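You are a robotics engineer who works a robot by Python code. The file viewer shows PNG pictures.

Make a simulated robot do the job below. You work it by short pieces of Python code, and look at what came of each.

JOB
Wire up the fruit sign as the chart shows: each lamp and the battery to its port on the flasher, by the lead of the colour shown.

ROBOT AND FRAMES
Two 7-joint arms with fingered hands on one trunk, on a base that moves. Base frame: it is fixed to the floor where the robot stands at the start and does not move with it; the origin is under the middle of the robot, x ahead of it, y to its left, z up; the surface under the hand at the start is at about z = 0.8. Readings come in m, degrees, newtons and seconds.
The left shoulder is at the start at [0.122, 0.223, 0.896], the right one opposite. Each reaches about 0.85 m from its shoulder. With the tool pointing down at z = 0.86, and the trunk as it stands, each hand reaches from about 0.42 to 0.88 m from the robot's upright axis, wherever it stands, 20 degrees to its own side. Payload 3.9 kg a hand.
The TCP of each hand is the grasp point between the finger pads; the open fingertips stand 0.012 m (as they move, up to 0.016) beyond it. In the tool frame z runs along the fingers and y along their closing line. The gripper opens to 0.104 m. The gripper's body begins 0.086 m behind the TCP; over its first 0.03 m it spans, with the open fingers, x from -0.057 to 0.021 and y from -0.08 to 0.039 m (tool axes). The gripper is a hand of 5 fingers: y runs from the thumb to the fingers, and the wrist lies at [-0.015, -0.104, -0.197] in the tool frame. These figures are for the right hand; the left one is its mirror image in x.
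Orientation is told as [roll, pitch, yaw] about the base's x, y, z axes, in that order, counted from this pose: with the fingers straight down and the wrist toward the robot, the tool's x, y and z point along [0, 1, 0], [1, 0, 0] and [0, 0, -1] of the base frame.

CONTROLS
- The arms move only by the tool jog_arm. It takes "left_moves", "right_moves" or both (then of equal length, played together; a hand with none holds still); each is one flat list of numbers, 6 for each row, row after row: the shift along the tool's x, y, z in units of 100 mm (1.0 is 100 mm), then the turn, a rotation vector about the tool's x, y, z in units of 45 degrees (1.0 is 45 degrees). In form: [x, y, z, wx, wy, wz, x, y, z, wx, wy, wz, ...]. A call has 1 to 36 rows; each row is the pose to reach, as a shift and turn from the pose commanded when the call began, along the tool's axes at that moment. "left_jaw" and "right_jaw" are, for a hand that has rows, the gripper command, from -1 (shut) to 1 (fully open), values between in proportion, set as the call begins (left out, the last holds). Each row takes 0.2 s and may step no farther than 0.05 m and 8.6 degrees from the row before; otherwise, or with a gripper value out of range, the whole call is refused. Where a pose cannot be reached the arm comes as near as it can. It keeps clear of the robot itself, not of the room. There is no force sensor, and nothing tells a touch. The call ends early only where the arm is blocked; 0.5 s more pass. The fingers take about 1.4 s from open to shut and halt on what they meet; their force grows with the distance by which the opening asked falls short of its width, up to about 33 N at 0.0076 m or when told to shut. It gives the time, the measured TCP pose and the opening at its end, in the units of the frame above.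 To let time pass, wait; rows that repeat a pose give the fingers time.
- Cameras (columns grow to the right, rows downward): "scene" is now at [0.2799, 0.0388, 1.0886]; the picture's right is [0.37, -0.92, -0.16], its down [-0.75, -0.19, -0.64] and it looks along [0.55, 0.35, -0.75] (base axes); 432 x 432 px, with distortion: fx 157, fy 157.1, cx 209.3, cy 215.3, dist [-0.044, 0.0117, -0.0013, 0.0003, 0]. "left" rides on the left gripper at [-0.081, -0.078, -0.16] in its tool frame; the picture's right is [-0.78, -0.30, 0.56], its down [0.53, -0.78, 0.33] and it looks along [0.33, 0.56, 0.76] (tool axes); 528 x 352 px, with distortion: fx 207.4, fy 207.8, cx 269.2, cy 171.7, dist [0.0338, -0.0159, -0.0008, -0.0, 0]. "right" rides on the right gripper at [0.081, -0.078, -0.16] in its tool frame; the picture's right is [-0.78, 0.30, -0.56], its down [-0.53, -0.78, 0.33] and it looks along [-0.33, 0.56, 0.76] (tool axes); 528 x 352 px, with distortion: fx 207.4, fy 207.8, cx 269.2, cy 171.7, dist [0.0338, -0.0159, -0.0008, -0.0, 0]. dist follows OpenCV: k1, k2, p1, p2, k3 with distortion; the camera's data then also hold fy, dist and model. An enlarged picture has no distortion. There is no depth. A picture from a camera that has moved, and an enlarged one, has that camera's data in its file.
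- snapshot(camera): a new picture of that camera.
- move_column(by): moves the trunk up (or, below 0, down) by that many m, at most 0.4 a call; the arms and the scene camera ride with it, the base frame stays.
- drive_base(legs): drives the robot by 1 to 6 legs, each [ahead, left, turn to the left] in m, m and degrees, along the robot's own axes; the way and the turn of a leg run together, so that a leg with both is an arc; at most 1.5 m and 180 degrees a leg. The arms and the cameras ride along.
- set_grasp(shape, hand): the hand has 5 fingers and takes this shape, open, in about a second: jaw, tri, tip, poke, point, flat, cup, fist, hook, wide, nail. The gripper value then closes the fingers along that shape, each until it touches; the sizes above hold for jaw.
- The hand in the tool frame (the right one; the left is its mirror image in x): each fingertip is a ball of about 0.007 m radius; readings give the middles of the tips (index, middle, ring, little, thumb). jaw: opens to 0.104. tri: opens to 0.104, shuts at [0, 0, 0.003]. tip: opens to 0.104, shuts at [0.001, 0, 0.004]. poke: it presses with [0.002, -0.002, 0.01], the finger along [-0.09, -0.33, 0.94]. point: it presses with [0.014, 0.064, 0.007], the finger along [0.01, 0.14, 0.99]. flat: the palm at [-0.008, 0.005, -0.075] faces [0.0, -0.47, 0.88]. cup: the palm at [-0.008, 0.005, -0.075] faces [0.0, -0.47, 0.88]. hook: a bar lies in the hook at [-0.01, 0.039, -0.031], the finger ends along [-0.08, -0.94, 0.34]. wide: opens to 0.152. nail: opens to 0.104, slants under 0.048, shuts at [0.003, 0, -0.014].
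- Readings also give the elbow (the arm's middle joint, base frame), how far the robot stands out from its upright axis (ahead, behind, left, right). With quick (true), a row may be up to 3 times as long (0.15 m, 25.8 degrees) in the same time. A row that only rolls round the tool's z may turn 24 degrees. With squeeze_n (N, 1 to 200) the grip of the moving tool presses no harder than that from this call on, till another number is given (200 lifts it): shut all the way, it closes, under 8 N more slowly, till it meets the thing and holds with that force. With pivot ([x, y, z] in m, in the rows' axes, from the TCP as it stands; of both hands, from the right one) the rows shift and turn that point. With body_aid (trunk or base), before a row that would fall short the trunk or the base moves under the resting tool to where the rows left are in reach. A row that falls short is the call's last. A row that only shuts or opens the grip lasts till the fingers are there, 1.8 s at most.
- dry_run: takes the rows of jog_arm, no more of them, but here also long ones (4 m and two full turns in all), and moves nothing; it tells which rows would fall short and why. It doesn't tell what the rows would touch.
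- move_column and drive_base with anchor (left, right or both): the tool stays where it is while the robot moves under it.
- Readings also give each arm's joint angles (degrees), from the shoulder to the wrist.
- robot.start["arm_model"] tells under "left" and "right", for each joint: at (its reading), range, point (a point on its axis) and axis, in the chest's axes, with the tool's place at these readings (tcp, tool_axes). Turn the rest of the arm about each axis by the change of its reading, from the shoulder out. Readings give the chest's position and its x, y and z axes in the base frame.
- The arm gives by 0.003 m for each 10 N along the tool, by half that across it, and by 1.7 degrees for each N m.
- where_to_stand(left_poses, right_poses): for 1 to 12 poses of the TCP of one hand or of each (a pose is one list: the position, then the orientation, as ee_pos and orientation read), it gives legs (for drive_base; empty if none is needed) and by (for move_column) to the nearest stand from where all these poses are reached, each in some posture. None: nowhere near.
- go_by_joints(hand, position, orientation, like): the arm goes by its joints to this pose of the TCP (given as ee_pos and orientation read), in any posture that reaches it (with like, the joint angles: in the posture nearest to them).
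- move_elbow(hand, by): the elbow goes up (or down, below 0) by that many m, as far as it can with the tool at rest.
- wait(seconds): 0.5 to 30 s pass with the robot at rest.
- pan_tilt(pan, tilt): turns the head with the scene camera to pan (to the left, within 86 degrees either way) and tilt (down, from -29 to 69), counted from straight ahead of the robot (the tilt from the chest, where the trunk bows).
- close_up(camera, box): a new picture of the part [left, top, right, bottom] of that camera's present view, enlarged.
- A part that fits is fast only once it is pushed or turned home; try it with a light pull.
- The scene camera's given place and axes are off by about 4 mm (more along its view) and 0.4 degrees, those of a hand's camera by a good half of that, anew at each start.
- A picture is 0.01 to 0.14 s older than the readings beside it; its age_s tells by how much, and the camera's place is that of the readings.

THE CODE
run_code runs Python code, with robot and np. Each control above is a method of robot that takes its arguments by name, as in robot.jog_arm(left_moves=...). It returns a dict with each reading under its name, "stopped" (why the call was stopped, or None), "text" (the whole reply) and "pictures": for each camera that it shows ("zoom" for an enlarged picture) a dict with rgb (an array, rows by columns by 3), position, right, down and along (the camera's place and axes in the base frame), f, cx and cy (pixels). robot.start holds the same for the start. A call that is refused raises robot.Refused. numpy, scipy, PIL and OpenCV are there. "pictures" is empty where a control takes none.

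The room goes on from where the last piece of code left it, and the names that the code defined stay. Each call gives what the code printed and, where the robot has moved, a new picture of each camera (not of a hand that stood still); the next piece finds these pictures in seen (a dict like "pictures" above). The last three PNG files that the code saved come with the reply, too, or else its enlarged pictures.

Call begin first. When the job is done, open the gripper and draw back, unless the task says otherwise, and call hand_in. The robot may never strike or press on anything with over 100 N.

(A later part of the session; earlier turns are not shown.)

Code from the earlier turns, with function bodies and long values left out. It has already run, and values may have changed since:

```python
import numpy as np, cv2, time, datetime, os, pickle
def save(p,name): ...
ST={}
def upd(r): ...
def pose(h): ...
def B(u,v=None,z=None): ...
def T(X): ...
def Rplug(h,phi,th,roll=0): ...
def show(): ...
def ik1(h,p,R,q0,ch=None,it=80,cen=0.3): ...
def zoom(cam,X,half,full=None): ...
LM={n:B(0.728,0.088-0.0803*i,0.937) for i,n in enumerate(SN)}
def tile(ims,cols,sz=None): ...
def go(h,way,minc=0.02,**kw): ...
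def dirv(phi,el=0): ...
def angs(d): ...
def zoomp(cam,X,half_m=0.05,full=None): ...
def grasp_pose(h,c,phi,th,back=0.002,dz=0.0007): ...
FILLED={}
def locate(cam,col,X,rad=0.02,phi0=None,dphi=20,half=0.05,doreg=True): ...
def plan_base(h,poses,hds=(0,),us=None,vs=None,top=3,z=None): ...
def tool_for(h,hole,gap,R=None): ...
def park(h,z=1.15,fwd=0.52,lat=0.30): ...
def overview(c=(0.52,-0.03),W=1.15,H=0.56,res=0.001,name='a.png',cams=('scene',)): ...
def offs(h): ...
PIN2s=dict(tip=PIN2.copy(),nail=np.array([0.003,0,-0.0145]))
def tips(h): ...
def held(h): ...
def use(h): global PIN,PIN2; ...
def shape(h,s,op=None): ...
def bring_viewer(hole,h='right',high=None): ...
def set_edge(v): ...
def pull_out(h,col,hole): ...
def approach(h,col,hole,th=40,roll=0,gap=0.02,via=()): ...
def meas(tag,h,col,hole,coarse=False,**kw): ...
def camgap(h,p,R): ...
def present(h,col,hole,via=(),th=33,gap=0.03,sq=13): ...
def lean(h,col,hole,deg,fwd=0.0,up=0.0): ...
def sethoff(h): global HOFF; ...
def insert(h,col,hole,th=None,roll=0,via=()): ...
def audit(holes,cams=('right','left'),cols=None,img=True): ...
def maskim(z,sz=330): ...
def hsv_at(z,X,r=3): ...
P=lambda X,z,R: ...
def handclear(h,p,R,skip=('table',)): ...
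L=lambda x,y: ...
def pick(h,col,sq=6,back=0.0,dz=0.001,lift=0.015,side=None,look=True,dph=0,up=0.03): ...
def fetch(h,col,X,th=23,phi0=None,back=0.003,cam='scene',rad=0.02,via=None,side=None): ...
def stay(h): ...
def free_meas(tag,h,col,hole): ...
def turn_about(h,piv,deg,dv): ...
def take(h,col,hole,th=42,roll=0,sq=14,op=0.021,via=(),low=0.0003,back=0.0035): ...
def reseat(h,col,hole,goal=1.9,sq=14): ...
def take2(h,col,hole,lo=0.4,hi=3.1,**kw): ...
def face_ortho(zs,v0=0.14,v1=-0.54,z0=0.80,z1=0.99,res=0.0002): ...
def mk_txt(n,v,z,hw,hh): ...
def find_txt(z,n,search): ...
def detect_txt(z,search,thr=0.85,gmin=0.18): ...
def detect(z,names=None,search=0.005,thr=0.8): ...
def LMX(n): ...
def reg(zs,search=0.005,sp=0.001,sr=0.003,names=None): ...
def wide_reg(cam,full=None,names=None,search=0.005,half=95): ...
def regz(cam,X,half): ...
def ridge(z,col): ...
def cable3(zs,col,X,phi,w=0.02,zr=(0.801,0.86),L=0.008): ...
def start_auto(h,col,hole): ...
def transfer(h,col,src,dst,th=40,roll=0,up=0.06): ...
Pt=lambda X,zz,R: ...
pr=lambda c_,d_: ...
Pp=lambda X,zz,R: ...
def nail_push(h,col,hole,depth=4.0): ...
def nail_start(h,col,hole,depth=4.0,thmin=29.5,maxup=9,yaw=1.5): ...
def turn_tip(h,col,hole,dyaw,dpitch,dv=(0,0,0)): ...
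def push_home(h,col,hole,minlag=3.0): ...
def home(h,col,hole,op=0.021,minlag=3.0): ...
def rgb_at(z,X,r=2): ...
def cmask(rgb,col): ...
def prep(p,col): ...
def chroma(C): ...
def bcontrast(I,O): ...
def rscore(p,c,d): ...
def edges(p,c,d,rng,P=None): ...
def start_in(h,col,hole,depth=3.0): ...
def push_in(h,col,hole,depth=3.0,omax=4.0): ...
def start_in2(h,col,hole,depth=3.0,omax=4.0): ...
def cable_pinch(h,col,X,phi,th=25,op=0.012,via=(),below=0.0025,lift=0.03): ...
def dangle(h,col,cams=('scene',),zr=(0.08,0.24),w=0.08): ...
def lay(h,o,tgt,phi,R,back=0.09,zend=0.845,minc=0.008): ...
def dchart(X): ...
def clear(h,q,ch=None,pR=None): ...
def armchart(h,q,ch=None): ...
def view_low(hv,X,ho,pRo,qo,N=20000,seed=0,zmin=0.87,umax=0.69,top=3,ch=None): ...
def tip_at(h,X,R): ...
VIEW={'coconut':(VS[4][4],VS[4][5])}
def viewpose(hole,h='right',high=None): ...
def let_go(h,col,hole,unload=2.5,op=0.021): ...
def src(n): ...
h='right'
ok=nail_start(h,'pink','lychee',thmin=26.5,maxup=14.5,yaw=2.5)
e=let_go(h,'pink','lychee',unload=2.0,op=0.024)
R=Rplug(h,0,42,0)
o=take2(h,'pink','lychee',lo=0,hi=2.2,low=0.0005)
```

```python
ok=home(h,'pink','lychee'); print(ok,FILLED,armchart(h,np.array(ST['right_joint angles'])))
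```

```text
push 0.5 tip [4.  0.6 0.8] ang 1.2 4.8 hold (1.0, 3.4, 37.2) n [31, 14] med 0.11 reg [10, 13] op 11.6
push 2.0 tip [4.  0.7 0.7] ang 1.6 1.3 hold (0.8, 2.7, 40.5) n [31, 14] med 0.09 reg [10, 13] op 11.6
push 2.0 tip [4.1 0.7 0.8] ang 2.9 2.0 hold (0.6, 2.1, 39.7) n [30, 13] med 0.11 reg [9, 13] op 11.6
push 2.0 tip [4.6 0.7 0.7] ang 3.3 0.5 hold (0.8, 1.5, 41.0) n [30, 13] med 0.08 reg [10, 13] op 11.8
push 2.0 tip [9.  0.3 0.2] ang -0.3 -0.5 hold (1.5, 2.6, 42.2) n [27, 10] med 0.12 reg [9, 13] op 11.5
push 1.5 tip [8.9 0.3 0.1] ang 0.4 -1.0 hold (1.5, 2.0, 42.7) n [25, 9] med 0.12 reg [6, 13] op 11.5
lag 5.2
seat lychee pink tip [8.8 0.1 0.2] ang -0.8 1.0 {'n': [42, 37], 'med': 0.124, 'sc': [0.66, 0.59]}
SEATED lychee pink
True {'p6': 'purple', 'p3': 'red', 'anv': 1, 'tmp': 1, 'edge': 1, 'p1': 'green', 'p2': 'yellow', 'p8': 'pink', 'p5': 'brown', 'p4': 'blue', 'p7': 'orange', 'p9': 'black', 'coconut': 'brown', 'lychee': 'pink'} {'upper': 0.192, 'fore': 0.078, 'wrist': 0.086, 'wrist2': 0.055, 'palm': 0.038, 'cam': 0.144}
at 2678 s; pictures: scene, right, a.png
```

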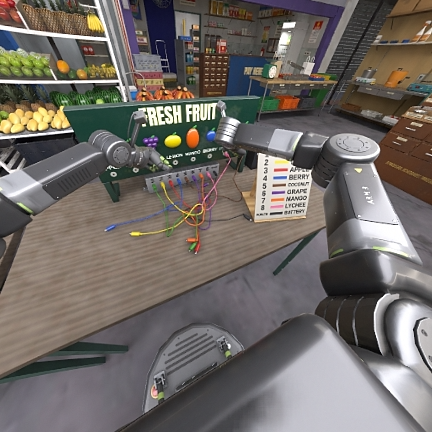

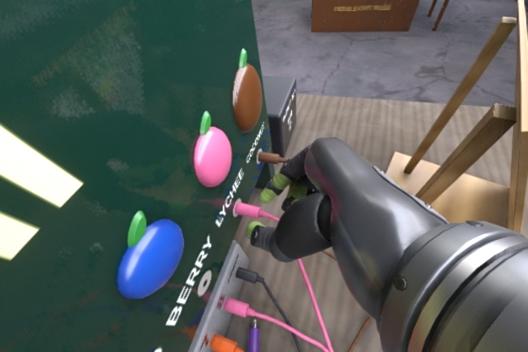

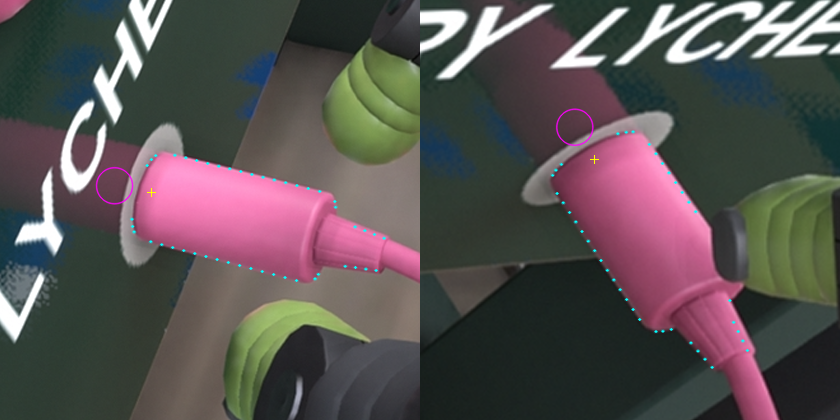

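```python
p,R=pose('right')
go('right',[(p+B(-0.005,0.06,0.05),R),(p+B(-0.04,0.10,0.13),R)],step=0.015,minc=0.005)
park('left',z=1.18); park('right',z=1.2,lat=0.33)
show()
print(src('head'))
```

```text
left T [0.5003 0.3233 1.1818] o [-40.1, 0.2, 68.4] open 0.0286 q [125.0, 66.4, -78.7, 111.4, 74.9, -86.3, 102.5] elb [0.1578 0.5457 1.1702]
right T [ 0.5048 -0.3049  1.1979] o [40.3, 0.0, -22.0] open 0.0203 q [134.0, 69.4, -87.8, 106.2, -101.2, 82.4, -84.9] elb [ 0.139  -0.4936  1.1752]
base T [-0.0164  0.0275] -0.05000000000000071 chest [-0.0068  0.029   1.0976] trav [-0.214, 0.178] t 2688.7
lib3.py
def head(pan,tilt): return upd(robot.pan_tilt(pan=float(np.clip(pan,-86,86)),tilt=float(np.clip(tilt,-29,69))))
at 2689 s; pictures: scene, right, left
```

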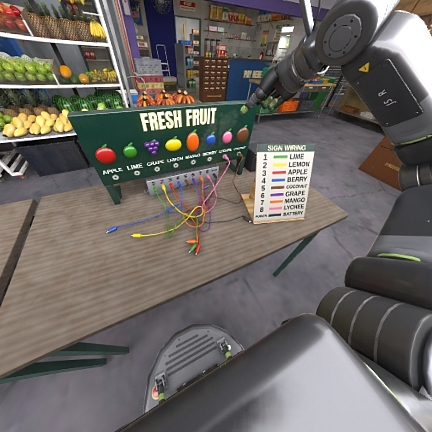

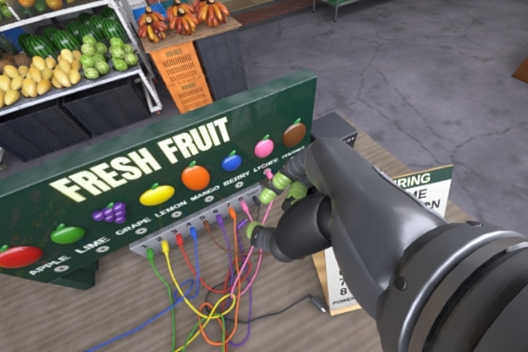

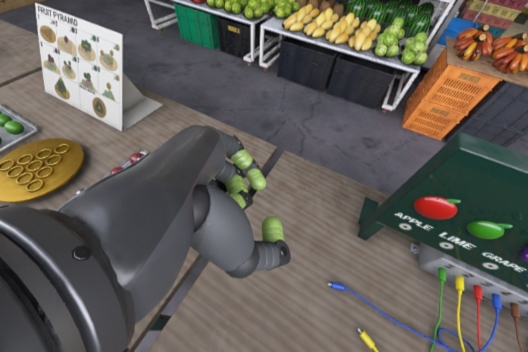

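```python
ps=overview(c=(0.53,-0.12),W=0.8,H=0.46,res=0.0007)
z=zoom('scene',[B(0.4,0.05,0.8),B(0.4,-0.35,0.8),B(0.73,-0.45,0.95),B(0.73,0.05,0.9)],36); save(cv2.resize(z['rgb'],None,fx=2,fy=2),'b.png')
```

```text
at 2689 s; pictures: a.png, b.png
```

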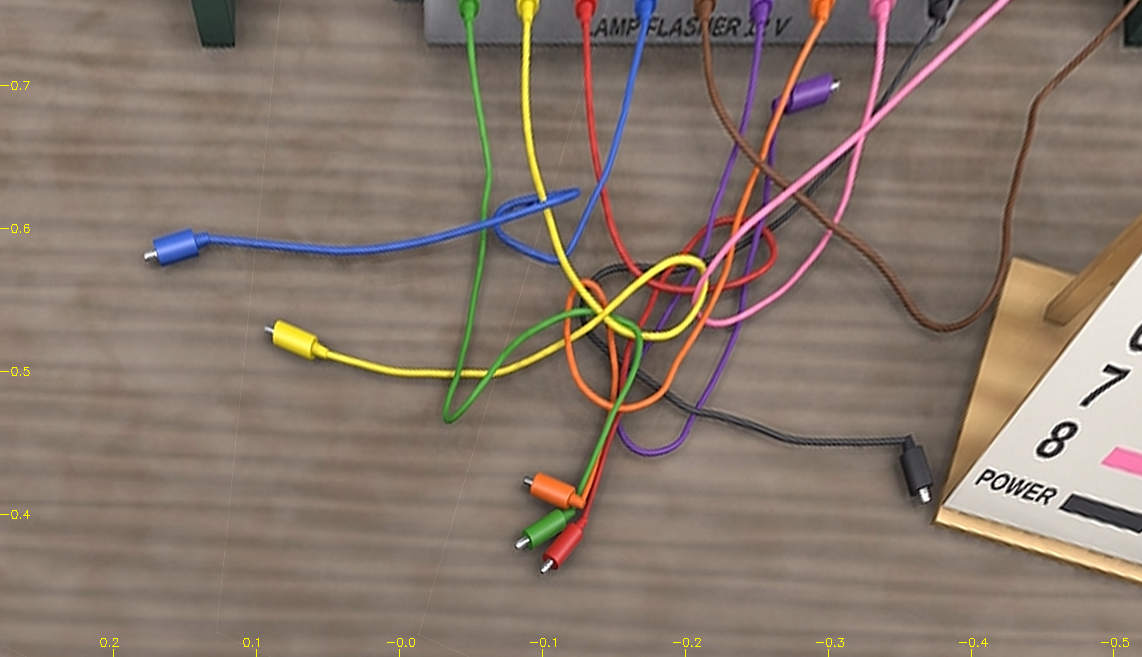

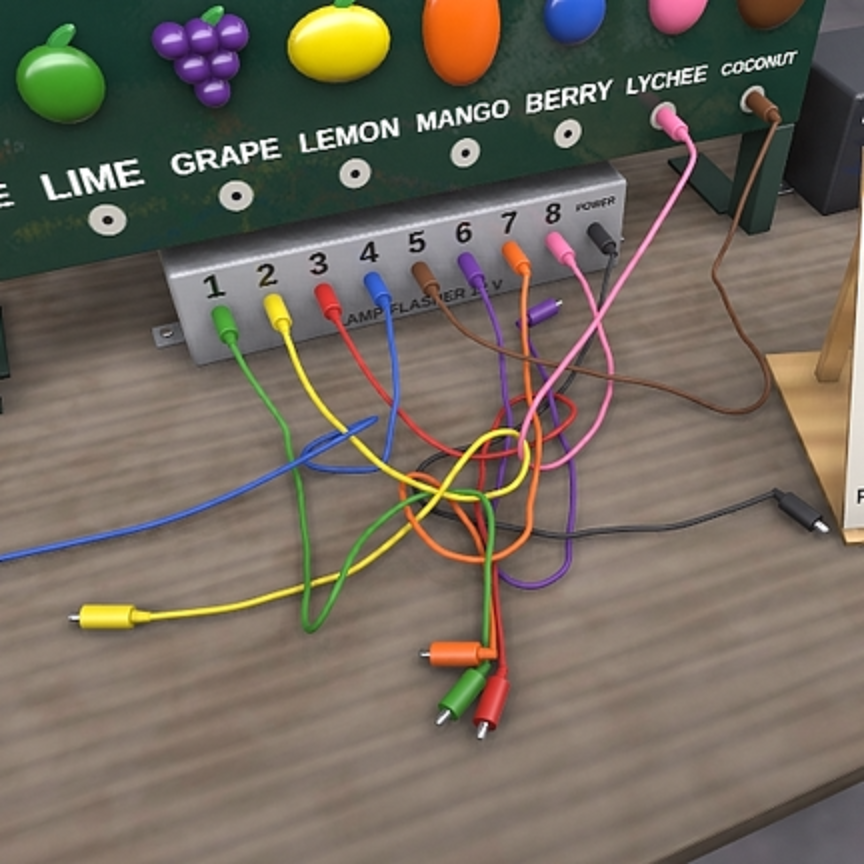

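```python
z1=zoomp('scene',B(0.55,-0.16,0.82),0.12); z2=zoomp('right',B(0.55,-0.16,0.82),0.12)
save(cv2.resize(z1['rgb'],(1000,1000),interpolation=cv2.INTER_CUBIC),'a.png'); save(cv2.resize(z2['rgb'],None,fx=2.4,fy=2.4,interpolation=cv2.INTER_CUBIC),'b.png')
```

```text
at 2689 s; pictures: a.png, b.png
```

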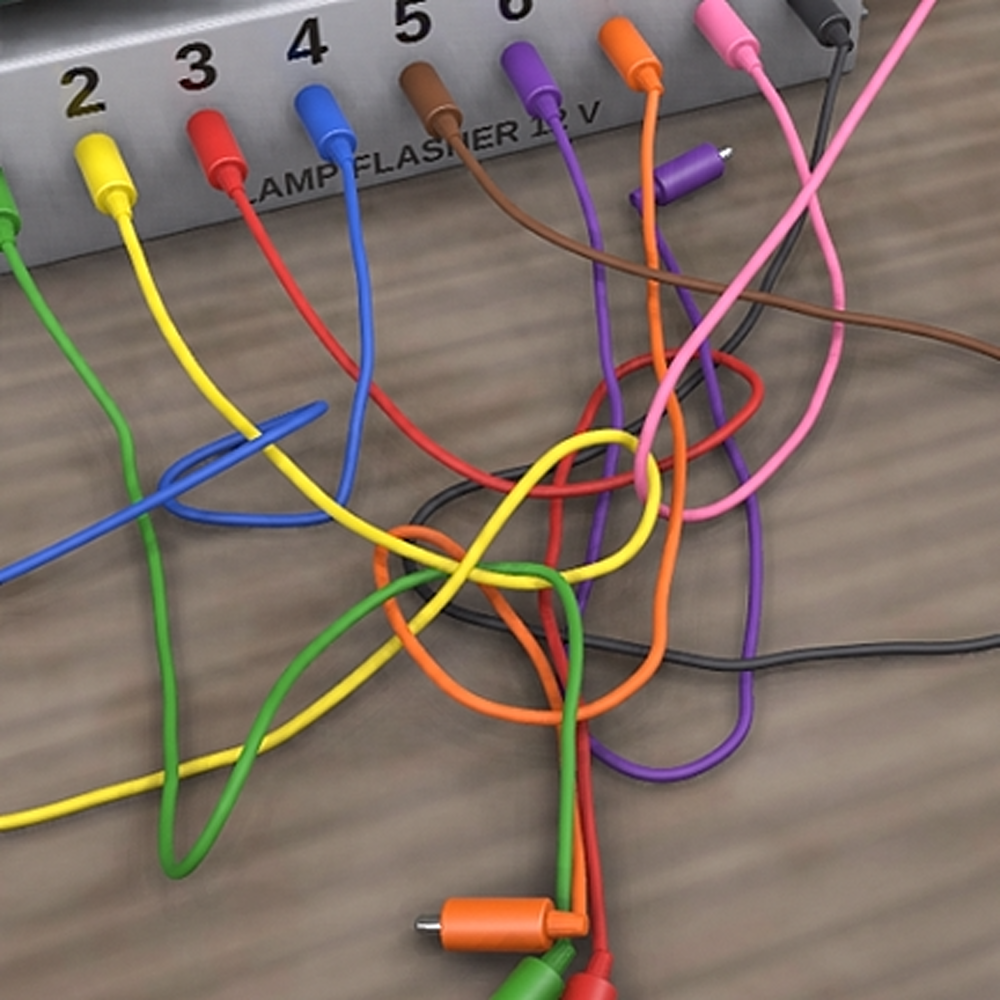

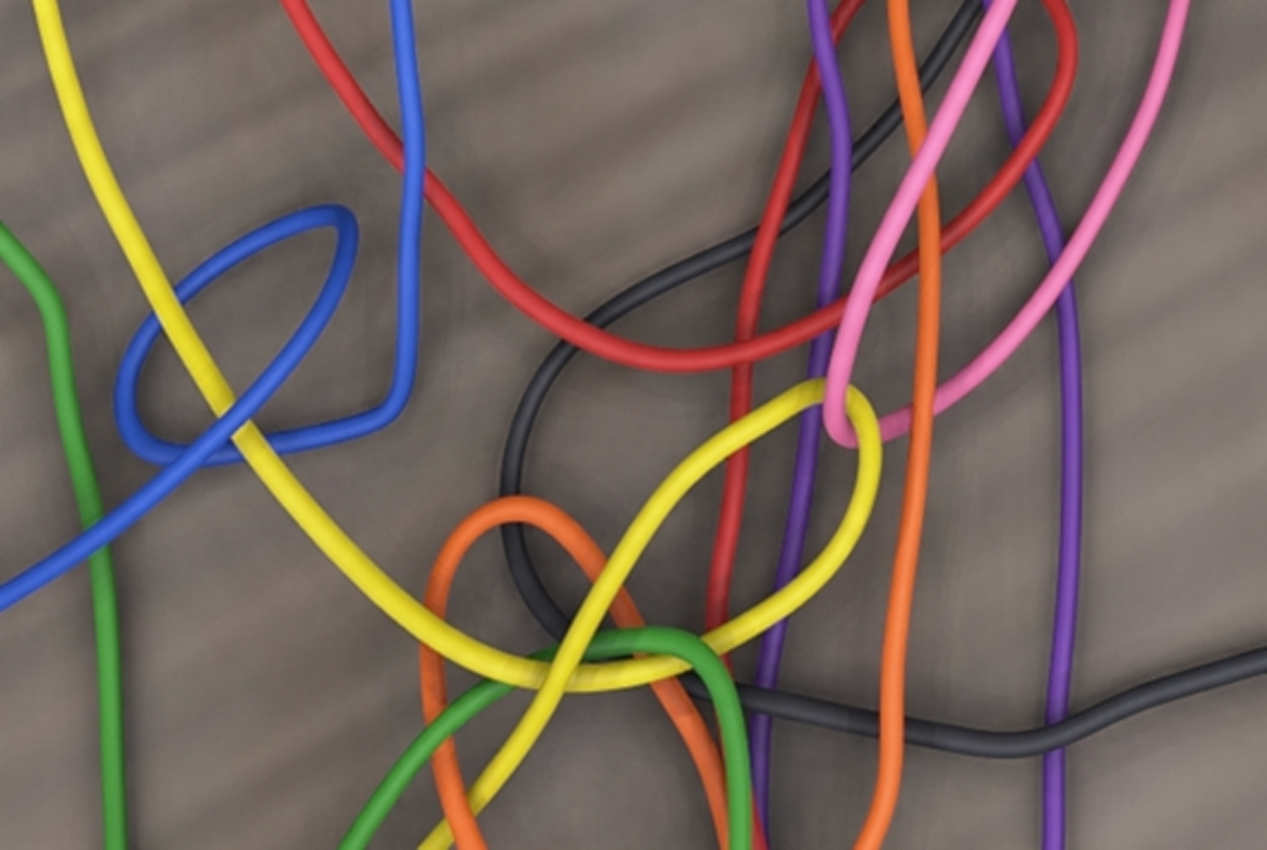

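```python
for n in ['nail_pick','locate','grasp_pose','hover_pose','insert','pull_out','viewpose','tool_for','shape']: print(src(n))
print(VIEW.keys())
c,d,z,inf=locate('scene','blue',B(0.585,0.158,0.806),0.03,105,doreg=False); print(T(c),angs(d),inf)
ph=angs(d)[0]
plan_base('right',[grasp_pose('right',c,ph,23),(c+B(0,0,0.12),Rplug('right',ph,23))],us=[-0.12,-0.06,-0.02],vs=[0.03,0.1,0.2,0.3])
```

```text
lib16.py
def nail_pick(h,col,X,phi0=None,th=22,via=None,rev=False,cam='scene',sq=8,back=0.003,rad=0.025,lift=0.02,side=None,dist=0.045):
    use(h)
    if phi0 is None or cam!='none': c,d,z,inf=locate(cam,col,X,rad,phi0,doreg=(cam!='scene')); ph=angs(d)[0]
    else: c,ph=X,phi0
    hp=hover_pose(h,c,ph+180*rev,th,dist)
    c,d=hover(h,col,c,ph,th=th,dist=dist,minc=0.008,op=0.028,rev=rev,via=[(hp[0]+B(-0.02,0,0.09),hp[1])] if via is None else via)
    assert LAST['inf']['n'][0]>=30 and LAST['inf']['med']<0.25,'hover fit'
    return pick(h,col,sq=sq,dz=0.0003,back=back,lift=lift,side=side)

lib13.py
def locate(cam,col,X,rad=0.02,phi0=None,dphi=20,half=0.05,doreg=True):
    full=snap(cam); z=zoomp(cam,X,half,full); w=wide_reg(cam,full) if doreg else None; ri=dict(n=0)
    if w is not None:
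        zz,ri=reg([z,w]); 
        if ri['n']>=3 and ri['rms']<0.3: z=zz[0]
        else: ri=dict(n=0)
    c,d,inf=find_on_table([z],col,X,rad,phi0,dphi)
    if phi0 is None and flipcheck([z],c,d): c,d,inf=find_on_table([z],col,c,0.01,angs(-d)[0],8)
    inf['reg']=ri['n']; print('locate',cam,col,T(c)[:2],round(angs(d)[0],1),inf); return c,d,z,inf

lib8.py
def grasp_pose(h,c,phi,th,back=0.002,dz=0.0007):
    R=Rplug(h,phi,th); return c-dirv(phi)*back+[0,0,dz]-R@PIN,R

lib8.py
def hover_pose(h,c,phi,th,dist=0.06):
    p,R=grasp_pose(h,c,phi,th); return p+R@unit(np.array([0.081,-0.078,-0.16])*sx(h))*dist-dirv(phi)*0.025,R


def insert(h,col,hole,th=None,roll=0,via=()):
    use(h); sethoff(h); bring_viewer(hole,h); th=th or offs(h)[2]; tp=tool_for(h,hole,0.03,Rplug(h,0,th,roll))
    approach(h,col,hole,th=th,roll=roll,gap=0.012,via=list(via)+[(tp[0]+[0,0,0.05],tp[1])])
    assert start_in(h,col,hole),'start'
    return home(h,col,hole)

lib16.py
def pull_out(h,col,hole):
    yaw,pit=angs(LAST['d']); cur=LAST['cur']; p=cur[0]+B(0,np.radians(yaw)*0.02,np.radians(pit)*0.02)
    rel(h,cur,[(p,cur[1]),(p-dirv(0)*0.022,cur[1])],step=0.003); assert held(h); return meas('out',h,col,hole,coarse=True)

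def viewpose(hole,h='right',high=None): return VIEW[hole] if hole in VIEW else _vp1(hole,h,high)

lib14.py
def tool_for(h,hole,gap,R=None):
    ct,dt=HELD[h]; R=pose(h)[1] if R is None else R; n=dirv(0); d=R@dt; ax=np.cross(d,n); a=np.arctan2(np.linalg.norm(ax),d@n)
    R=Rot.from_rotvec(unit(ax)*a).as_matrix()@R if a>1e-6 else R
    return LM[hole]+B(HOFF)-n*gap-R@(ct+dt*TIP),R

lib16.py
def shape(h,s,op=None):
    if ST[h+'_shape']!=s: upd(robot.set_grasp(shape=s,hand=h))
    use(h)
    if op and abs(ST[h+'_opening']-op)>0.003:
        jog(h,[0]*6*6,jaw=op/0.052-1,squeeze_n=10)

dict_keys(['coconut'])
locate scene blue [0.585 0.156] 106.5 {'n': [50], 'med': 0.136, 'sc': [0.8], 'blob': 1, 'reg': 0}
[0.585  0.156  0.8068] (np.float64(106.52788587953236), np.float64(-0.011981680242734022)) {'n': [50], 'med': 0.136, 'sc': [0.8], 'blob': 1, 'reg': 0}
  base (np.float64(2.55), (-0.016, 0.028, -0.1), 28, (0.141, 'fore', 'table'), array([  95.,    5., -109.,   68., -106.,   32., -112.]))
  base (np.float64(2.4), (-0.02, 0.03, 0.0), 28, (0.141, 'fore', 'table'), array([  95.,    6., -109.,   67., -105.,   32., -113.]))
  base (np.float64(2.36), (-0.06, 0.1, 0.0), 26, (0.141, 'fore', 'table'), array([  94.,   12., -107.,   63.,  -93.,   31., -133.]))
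at 2689 s; pictures: 5795_zoom.png
```

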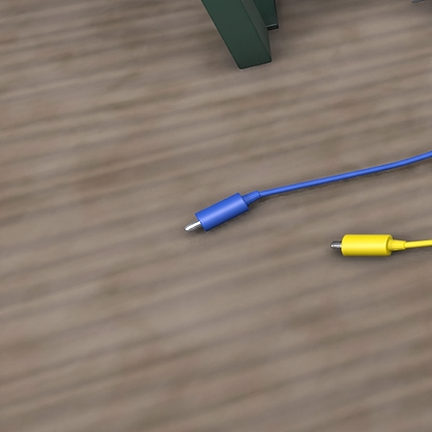

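```python
h='right'
ok=fetch(h,'blue',c,th=23,phi0=106,back=0.0045,rad=0.02,via=[(B(0.52,-0.1,1.10),Rplug(h,70,30)),(B(0.56,0.10,0.97),Rplug(h,106,23))]); print(ok,offs(h))
```

```text
locate scene blue [0.5849 0.156 ] 106.3 {'n': [50], 'med': 0.148, 'sc': [0.8], 'blob': 1, 'reg': 0}
locate right blue [0.5831 0.1548] 106.9 {'n': [50], 'med': 0.032, 'sc': [0.8], 'blob': 1, 'reg': 0}
locate right blue [0.5834 0.1555] 106.9 {'n': [49], 'med': 0.037, 'sc': [0.77], 'blob': 1, 'reg': 0}
picked 0.0083 [  3.1   9.8 -14.3   2.2 -12.6 -15.4]
held True [  3.1   9.8 -14.3   2.2 -12.6 -15.4]
True (-2.2, 3.6, 23.0)
at 2706 s; pictures: scene, right, a.png
```

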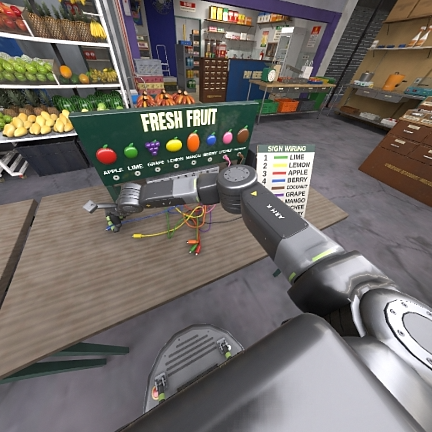

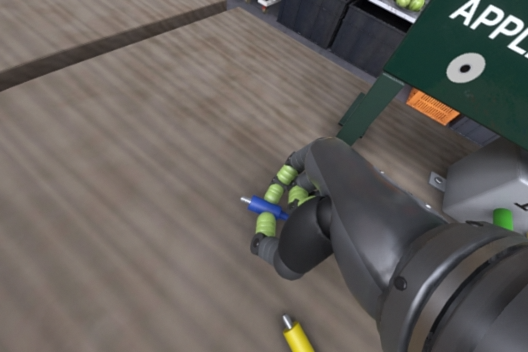

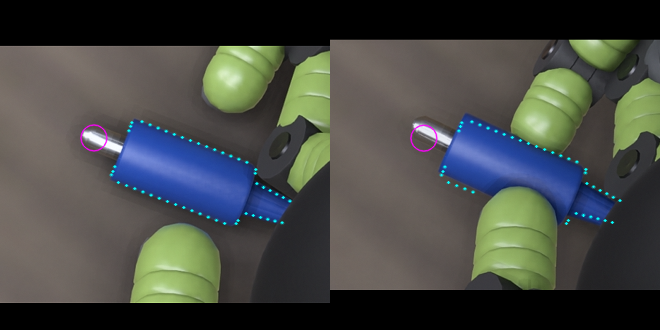

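```python
present(h,'blue','lemon',via=[(B(0.585,0.14,0.90),Rplug(h,100,25)),(B(0.60,0.0,0.97),Rplug(h,50,30)),(B(0.62,-0.10,0.98),Rplug(h,10,33))])
```

```text
first tip [-29.8  -3.3   0.3] ang -1.5 10.6 hold (-1.6, 4.7, 22.3) n [39, 20] med 0.10 reg [15, 20] op 7.5
second tip [-29.8  -3.3   0.3] ang -1.5 10.7 hold (-1.6, 4.7, 22.3) n [39, 20] med 0.09 reg [15, 20] op 7.5
at 2718 s; pictures: scene, right, left, a.png
```

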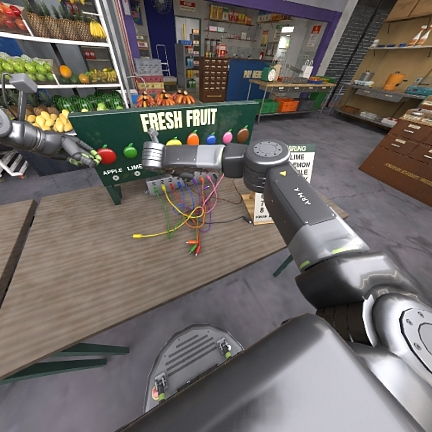

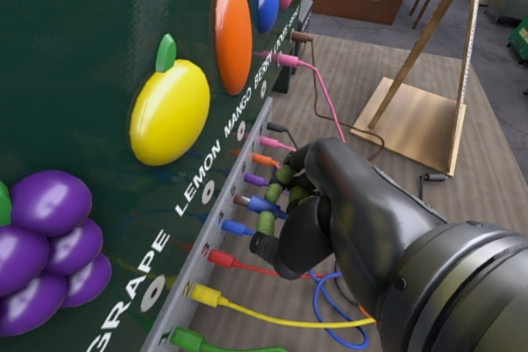

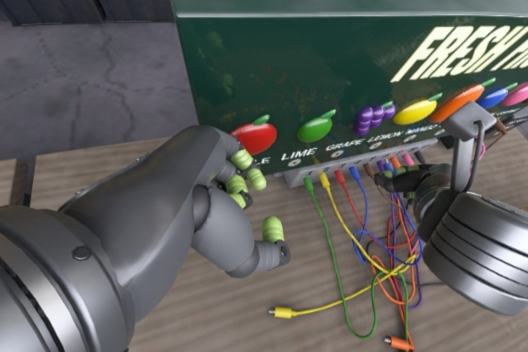

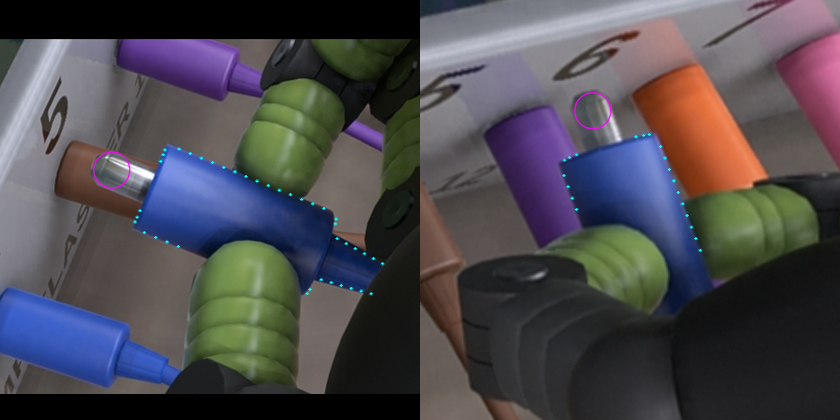

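```python
ok=start_auto(h,'blue','lemon'); print(ok)
if ok: print(let_go(h,'blue','lemon',unload=2.0,op=0.024))
```

```text
lean 27.5 camera gap at start 0.0375
near tip [-6.6 -0.9 -0.1] ang 1.1 5.7 hold (-2.0, 4.6, 22.1) n [38, 16] med 0.10 reg [8, 18] op 7.5
servo tip [-1.   0.4 -0.7] ang 0.5 4.5 hold (-1.6, 4.8, 23.2) n [38, 13] med 0.09 reg [7, 19] op 7.5
servo tip [-2.   0.8 -1. ] ang 0.6 4.9 hold (-1.7, 4.8, 22.8) n [38, 16] med 0.10 reg [8, 19] op 7.5
servo tip [-1.6  0.5  0.2] ang 0.7 5.0 hold (-1.6, 4.8, 22.7) n [39, 16] med 0.10 reg [8, 19] op 7.5
push 1.4 tip [-0.5 -0.3  0.1] ang 1.5 5.4 hold (-2.4, 4.6, 22.3) n [36, 16] med 0.10 reg [8, 18] op 7.4
push 1.4 tip [ 0.3 -0.4 -0.3] ang 1.2 5.4 hold (-2.2, 4.6, 22.2) n [39, 15] med 0.11 reg [6, 19] op 7.4
push 1.4 tip [ 1.1 -0.3 -0.1] ang 1.6 5.7 hold (-2.1, 4.2, 22.0) n [37, 15] med 0.08 reg [6, 19] op 7.4
push 1.7 tip [1.9 0.5 1. ] ang 0.1 7.1 hold (-2.7, 3.7, 20.6) n [37, 15] med 0.10 reg [4, 19] op 7.4
push 1.7 tip [2.8 0.6 1.3] ang 1.6 6.7 hold (-2.7, 3.6, 21.0) n [37, 14] med 0.10 reg [3, 19] op 7.4
push 1.7 tip [3.6 0.5 1.3] ang 1.9 5.8 hold (-2.5, 3.4, 21.8) n [34, 15] med 0.10 reg [1, 19] op 7.5
push 1.7 tip [4.1 1.1 2.1] ang 2.3 6.0 hold (-2.0, 3.0, 21.6) n [34, 15] med 0.16 reg [3, 19] op 7.4
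camera gap 0.0248
True
seat lemon blue tip [4.2 0.2 0.4] ang 1.5 1.5 {'n': [48, 25], 'med': 0.105, 'sc': [0.76, 0.35]}
[4.1738 0.1654 0.4203]
at 2732 s; pictures: scene, right, a.png
```

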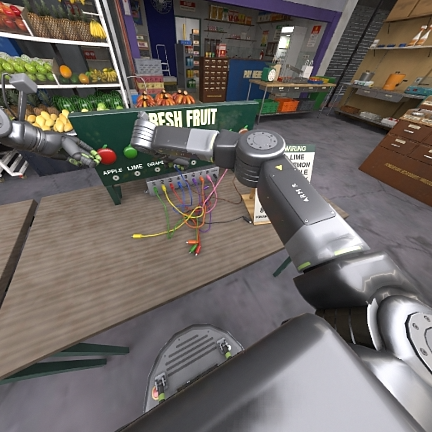

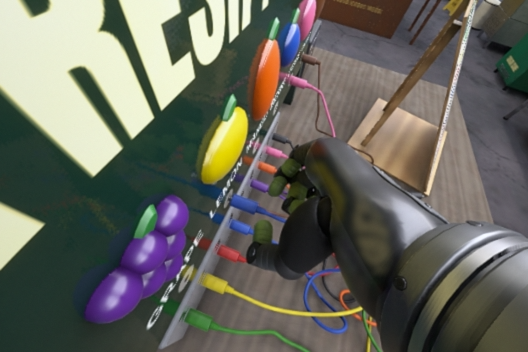

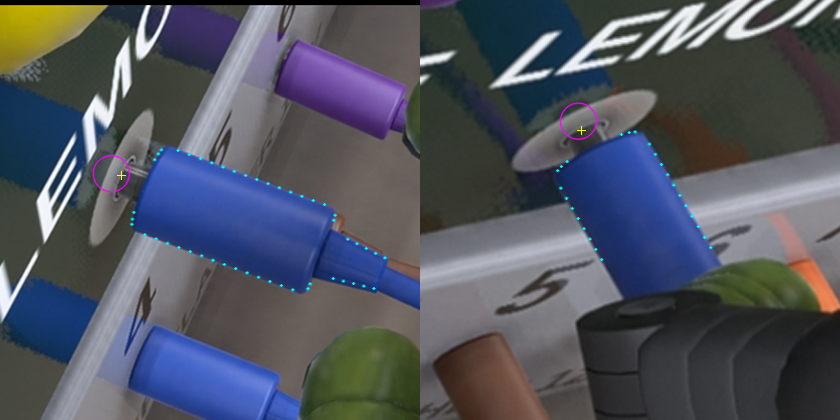

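```python
o=take2(h,'blue','lemon',lo=0,hi=2.2,low=0.0005); print(o)
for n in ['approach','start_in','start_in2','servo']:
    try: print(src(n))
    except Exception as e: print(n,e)
```

```text
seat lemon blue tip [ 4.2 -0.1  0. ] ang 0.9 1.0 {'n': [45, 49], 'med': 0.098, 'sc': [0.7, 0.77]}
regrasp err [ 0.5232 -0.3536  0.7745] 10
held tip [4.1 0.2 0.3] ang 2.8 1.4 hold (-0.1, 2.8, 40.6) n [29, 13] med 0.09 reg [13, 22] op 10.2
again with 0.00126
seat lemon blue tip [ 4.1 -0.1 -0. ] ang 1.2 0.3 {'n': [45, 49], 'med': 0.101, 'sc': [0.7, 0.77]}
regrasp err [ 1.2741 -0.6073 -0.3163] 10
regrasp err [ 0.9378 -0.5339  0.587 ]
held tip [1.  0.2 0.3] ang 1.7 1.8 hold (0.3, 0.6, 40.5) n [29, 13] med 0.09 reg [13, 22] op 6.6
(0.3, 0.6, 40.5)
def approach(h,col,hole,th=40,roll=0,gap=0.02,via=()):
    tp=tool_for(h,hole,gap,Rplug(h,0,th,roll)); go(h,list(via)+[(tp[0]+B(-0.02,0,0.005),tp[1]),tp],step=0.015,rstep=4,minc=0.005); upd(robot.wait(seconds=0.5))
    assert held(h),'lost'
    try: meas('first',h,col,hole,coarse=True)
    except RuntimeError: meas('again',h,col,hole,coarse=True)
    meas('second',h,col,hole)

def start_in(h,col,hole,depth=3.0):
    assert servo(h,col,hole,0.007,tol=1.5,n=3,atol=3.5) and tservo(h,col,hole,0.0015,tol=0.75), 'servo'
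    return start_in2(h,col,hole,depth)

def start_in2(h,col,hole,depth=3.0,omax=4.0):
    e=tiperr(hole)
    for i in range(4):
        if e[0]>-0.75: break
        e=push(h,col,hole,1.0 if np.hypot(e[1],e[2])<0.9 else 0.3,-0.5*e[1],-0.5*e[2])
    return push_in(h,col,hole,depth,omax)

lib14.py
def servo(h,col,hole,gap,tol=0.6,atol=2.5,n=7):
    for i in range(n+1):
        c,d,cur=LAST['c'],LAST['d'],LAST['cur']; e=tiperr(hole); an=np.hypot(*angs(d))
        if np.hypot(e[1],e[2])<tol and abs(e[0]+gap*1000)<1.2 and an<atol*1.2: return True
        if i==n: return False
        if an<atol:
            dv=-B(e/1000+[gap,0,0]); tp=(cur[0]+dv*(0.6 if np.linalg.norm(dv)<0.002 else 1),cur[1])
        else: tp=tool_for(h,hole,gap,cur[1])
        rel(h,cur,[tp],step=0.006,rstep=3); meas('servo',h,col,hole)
at 2757 s; pictures: scene, right, left, a.png
```

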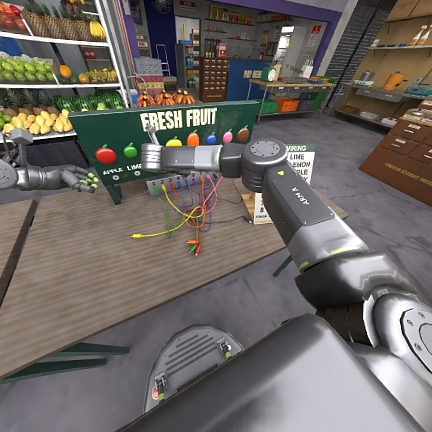

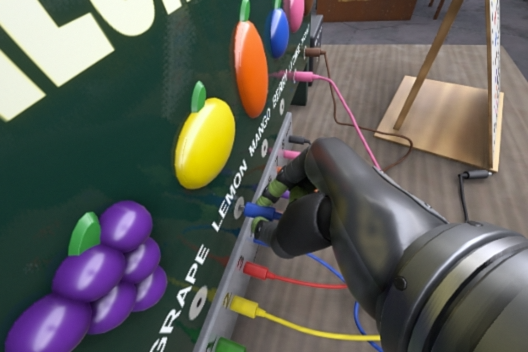

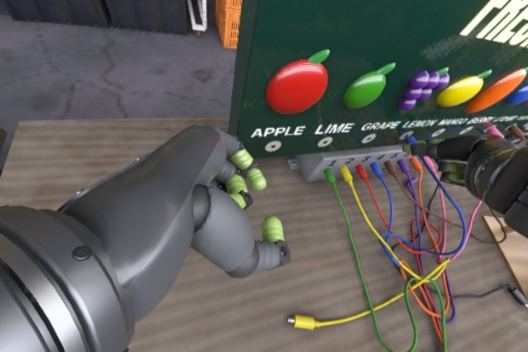

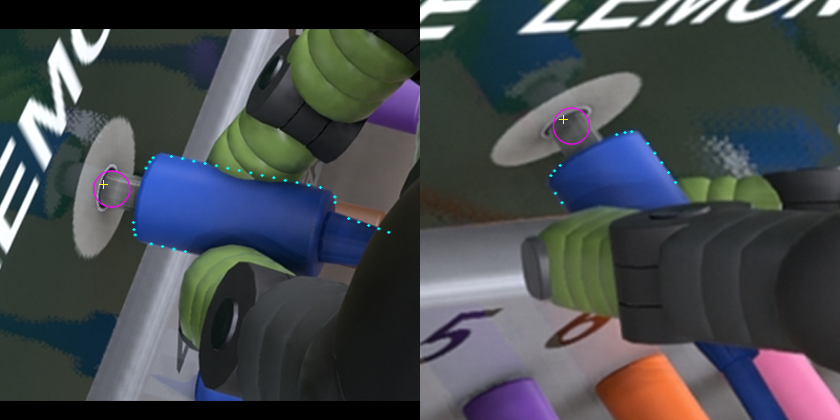

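```python
print(np.array(ST['right_fingertips'])*1000, tips(h))
upd(robot.wait(seconds=1.0)); meas('chk',h,'blue','lemon'); print(tips(h))
z=zoomp('right',LM['lemon']-dirv(0)*0.03,0.05); z2=zoomp('left',LM['lemon']-dirv(0)*0.03,0.05); z3=zoomp('scene',LM['lemon']-dirv(0)*0.03,0.06)
save(tile([cv2.resize(q['rgb'],(528,int(528*q['rgb'].shape[0]/q['rgb'].shape[1]))) for q in (z,z2,z3)],3),'b.png')
```

```text
[[  0.7   7.7   3.7]
 [ -8.2  -2.7 -58.5]
 [-25.   -3.5 -66. ]
 [-36.6  -6.3 -71.5]
 [ -1.7 -13.3   1.8]] [  0.7   7.7   3.7  -1.7 -13.3   1.8]
chk tip [ 1.1  0.  -0. ] ang 1.9 1.7 hold (-0.0, 0.6, 40.5) n [29, 13] med 0.08 reg [13, 22] op 6.8
[  2.1   7.8   4.8  -1.7 -13.3   1.8]
at 2758 s; pictures: scene, a.png, b.png
```

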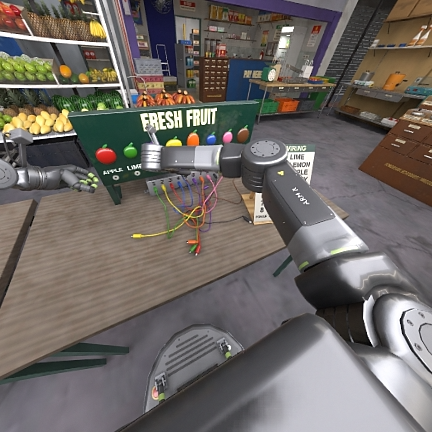

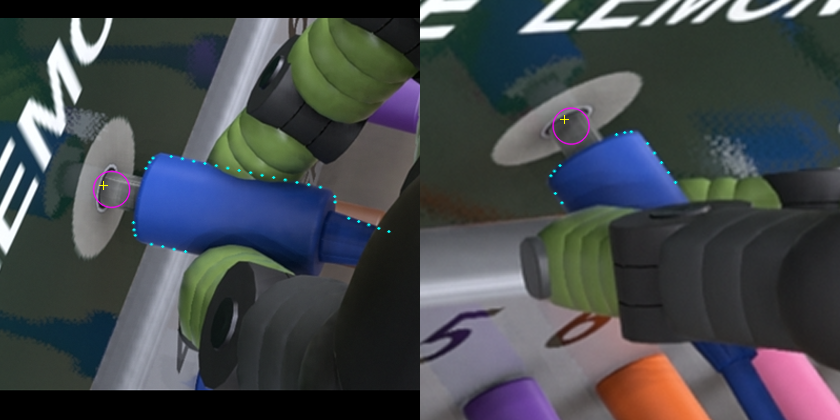

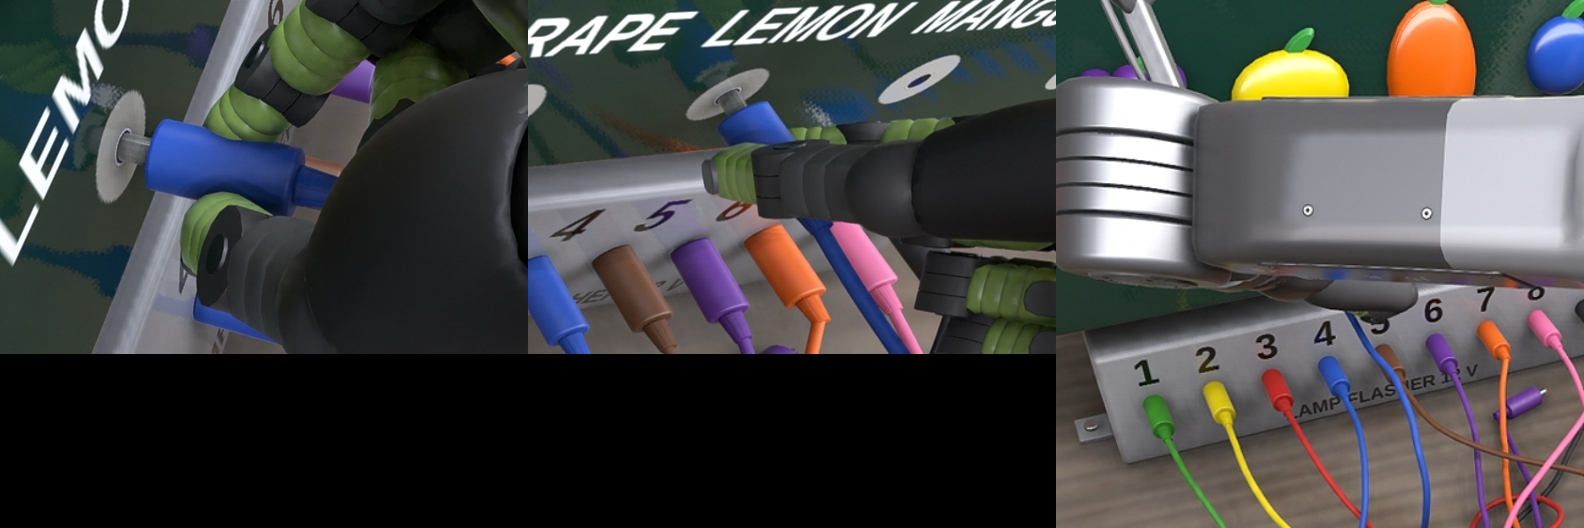

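```python
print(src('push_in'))
ok=push_in(h,'blue','lemon',3.6); print(ok,tips(h))
```

```text
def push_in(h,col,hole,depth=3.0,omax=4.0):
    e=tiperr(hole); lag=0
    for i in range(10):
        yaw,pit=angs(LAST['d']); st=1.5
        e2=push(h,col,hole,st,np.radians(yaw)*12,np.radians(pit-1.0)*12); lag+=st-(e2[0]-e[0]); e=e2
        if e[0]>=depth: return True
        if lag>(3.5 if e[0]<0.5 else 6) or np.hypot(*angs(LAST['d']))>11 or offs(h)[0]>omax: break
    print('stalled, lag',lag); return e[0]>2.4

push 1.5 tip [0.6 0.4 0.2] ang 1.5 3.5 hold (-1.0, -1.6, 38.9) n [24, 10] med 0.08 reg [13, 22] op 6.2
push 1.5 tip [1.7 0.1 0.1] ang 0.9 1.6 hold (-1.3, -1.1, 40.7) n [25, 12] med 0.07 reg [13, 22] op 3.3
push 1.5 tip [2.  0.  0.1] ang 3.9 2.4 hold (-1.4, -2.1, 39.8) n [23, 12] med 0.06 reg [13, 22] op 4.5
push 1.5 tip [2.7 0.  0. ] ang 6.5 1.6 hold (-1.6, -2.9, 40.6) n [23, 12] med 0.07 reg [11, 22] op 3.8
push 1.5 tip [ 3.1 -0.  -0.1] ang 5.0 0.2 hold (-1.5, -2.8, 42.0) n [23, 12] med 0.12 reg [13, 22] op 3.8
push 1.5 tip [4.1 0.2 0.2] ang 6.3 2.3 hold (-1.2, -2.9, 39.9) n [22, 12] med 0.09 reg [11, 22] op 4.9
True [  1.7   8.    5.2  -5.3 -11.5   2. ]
at 2764 s; pictures: scene, right, a.png
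```

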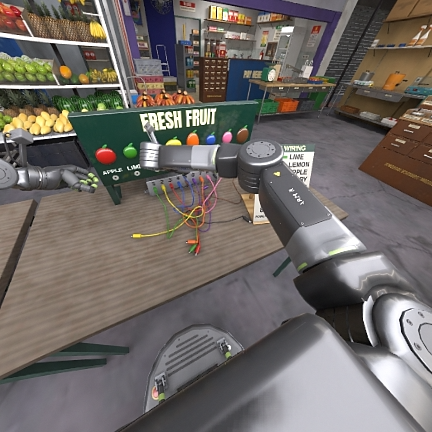

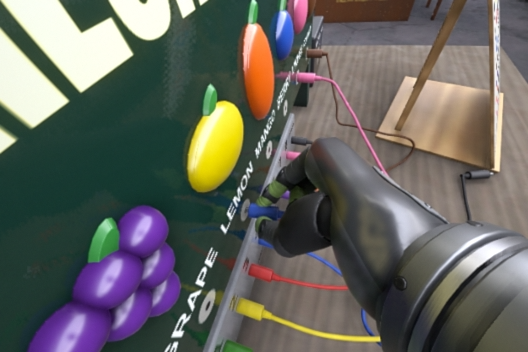

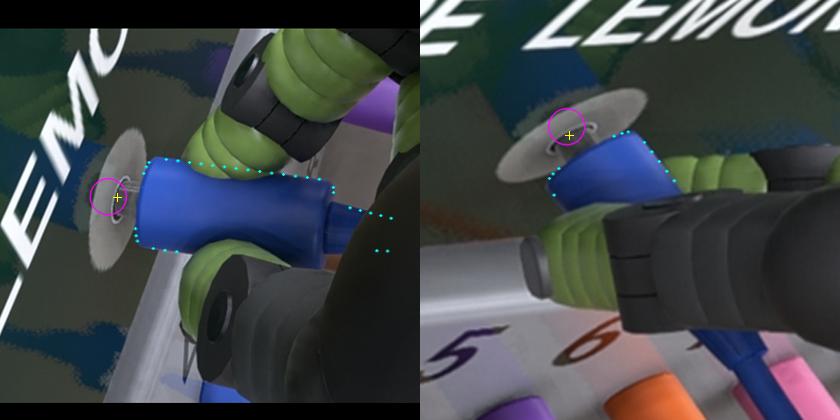

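```python
print(let_go(h,'blue','lemon',unload=1.0,op=0.022))
o=take2(h,'blue','lemon',lo=-0.4,hi=2.3,low=0.0008); print(o,tips(h))
```

```text
seat lemon blue tip [4.  0.  0.3] ang -2.1 3.7 {'n': [48, 38], 'med': 0.099, 'sc': [0.76, 0.6]}
[4.0072 0.0158 0.2621]
seat lemon blue tip [4.  0.1 0.3] ang -1.7 3.6 {'n': [38, 48], 'med': 0.098, 'sc': [0.57, 0.74]}
regrasp err [ 0.8878  0.2765 -0.7192] 10
regrasp err [ 0.2069 -0.6474  0.336 ]
held tip [3.7 0.2 0.1] ang 5.5 0.5 hold (2.2, 3.2, 41.5) n [31, 15] med 0.08 reg [13, 22] op 7.4
(2.2, 3.2, 41.5) [  2.3  12.    4.2  -0.8 -10.7   3.4]
at 2777 s; pictures: scene, right, a.png
```

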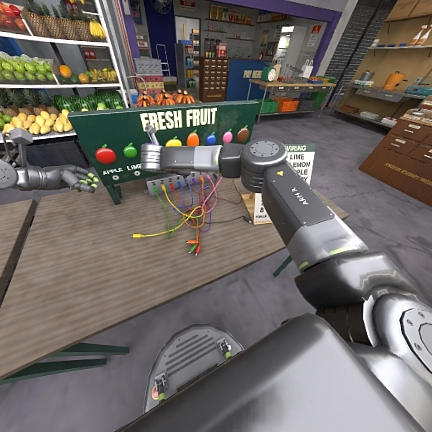

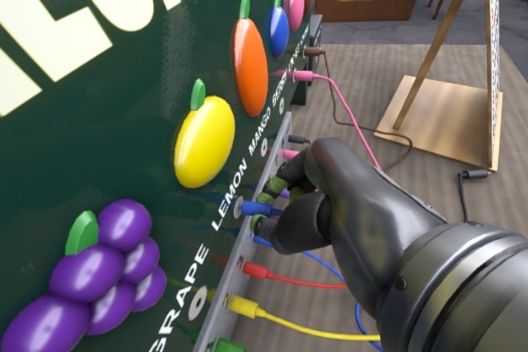

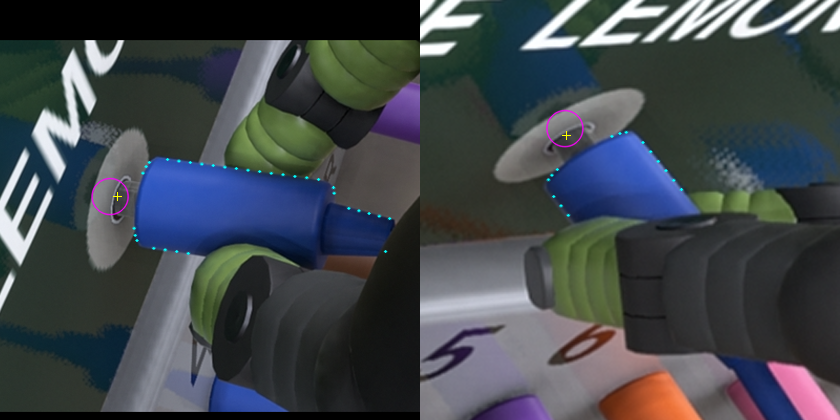

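```python
upd(robot.wait(seconds=1.0)); meas('chk',h,'blue','lemon'); print(tips(h))
if offs(h)[0]<2.8:
    pull_out(h,'blue','lemon'); print(tips(h))
```

```text
chk tip [3.8 0.1 0. ] ang 5.4 0.3 hold (2.1, 3.3, 41.8) n [31, 15] med 0.08 reg [13, 22] op 7.4
[  2.3  12.    4.2  -0.8 -10.7   3.4]
out tip [-19.8   7.4   0. ] ang 14.5 -0.1 hold (2.0, 2.3, 42.2) n [35, 17] med 0.07 reg [18, 18] op 7.4
[ 2.3 12.   4.2 -2.1 -9.7  3.2]
at 2780 s; pictures: scene, right, a.png
```

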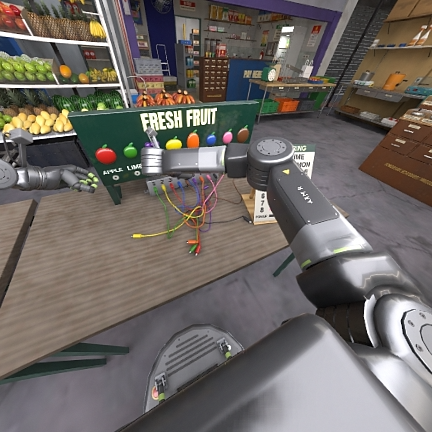

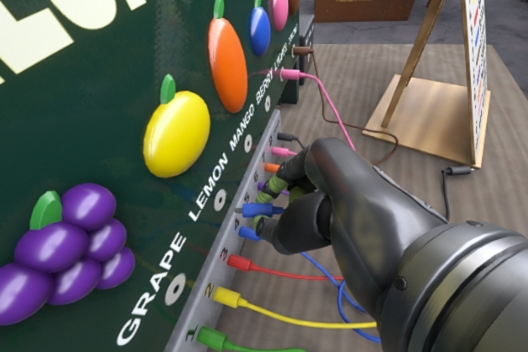

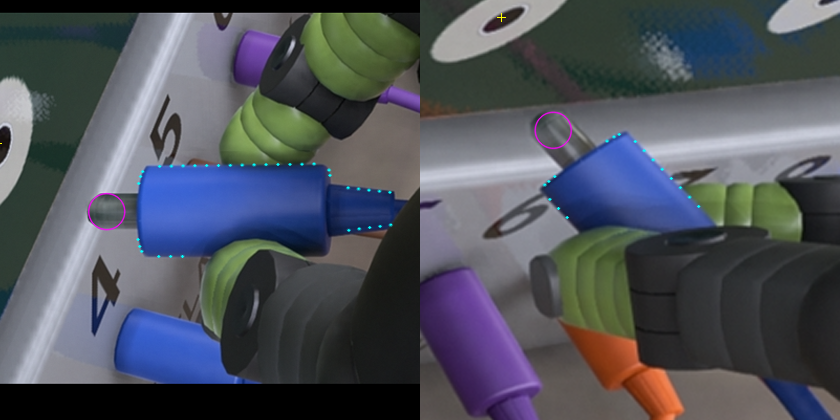

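```python
upd(robot.wait(seconds=1.0)); meas('chk',h,'blue','lemon')
tp=tool_for(h,'berry',0.012,Rplug(h,0,42,0)); print(camgap(h,*tool_for(h,'berry',-0.009,Rplug(h,0,42,0))), handclear(h,*tp))
p,R=pose(h)
go(h,[(p+B(-0.015,0,0.01),R),(tp[0]+B(-0.025,0.01,0.045),tp[1])],step=0.015,rstep=4,minc=0.005); print(held(h),tips(h))
use(h); sethoff(h); bring_viewer('berry',h)
approach(h,'blue','berry',th=42,gap=0.012)
```

```text
chk tip [-19.7   7.5  -0.1] ang 14.5 -0.0 hold (1.9, 2.3, 42.1) n [35, 17] med 0.08 reg [18, 18] op 7.4
0.04860162327135291 (0.018, 'cam', 'mango')
True [ 2.3 12.   4.2 -2.1 -9.7  3.2]
first tip [-13.2  -1.9   3.6] ang -0.4 2.4 hold (2.4, 2.7, 39.9) n [36, 12] med 0.08 reg [9, 14] op 6.8
second tip [-13.2  -1.9   3.6] ang -0.4 2.4 hold (2.4, 2.7, 40.0) n [36, 12] med 0.09 reg [9, 14] op 6.8
at 2789 s; pictures: scene, right, left, a.png
```

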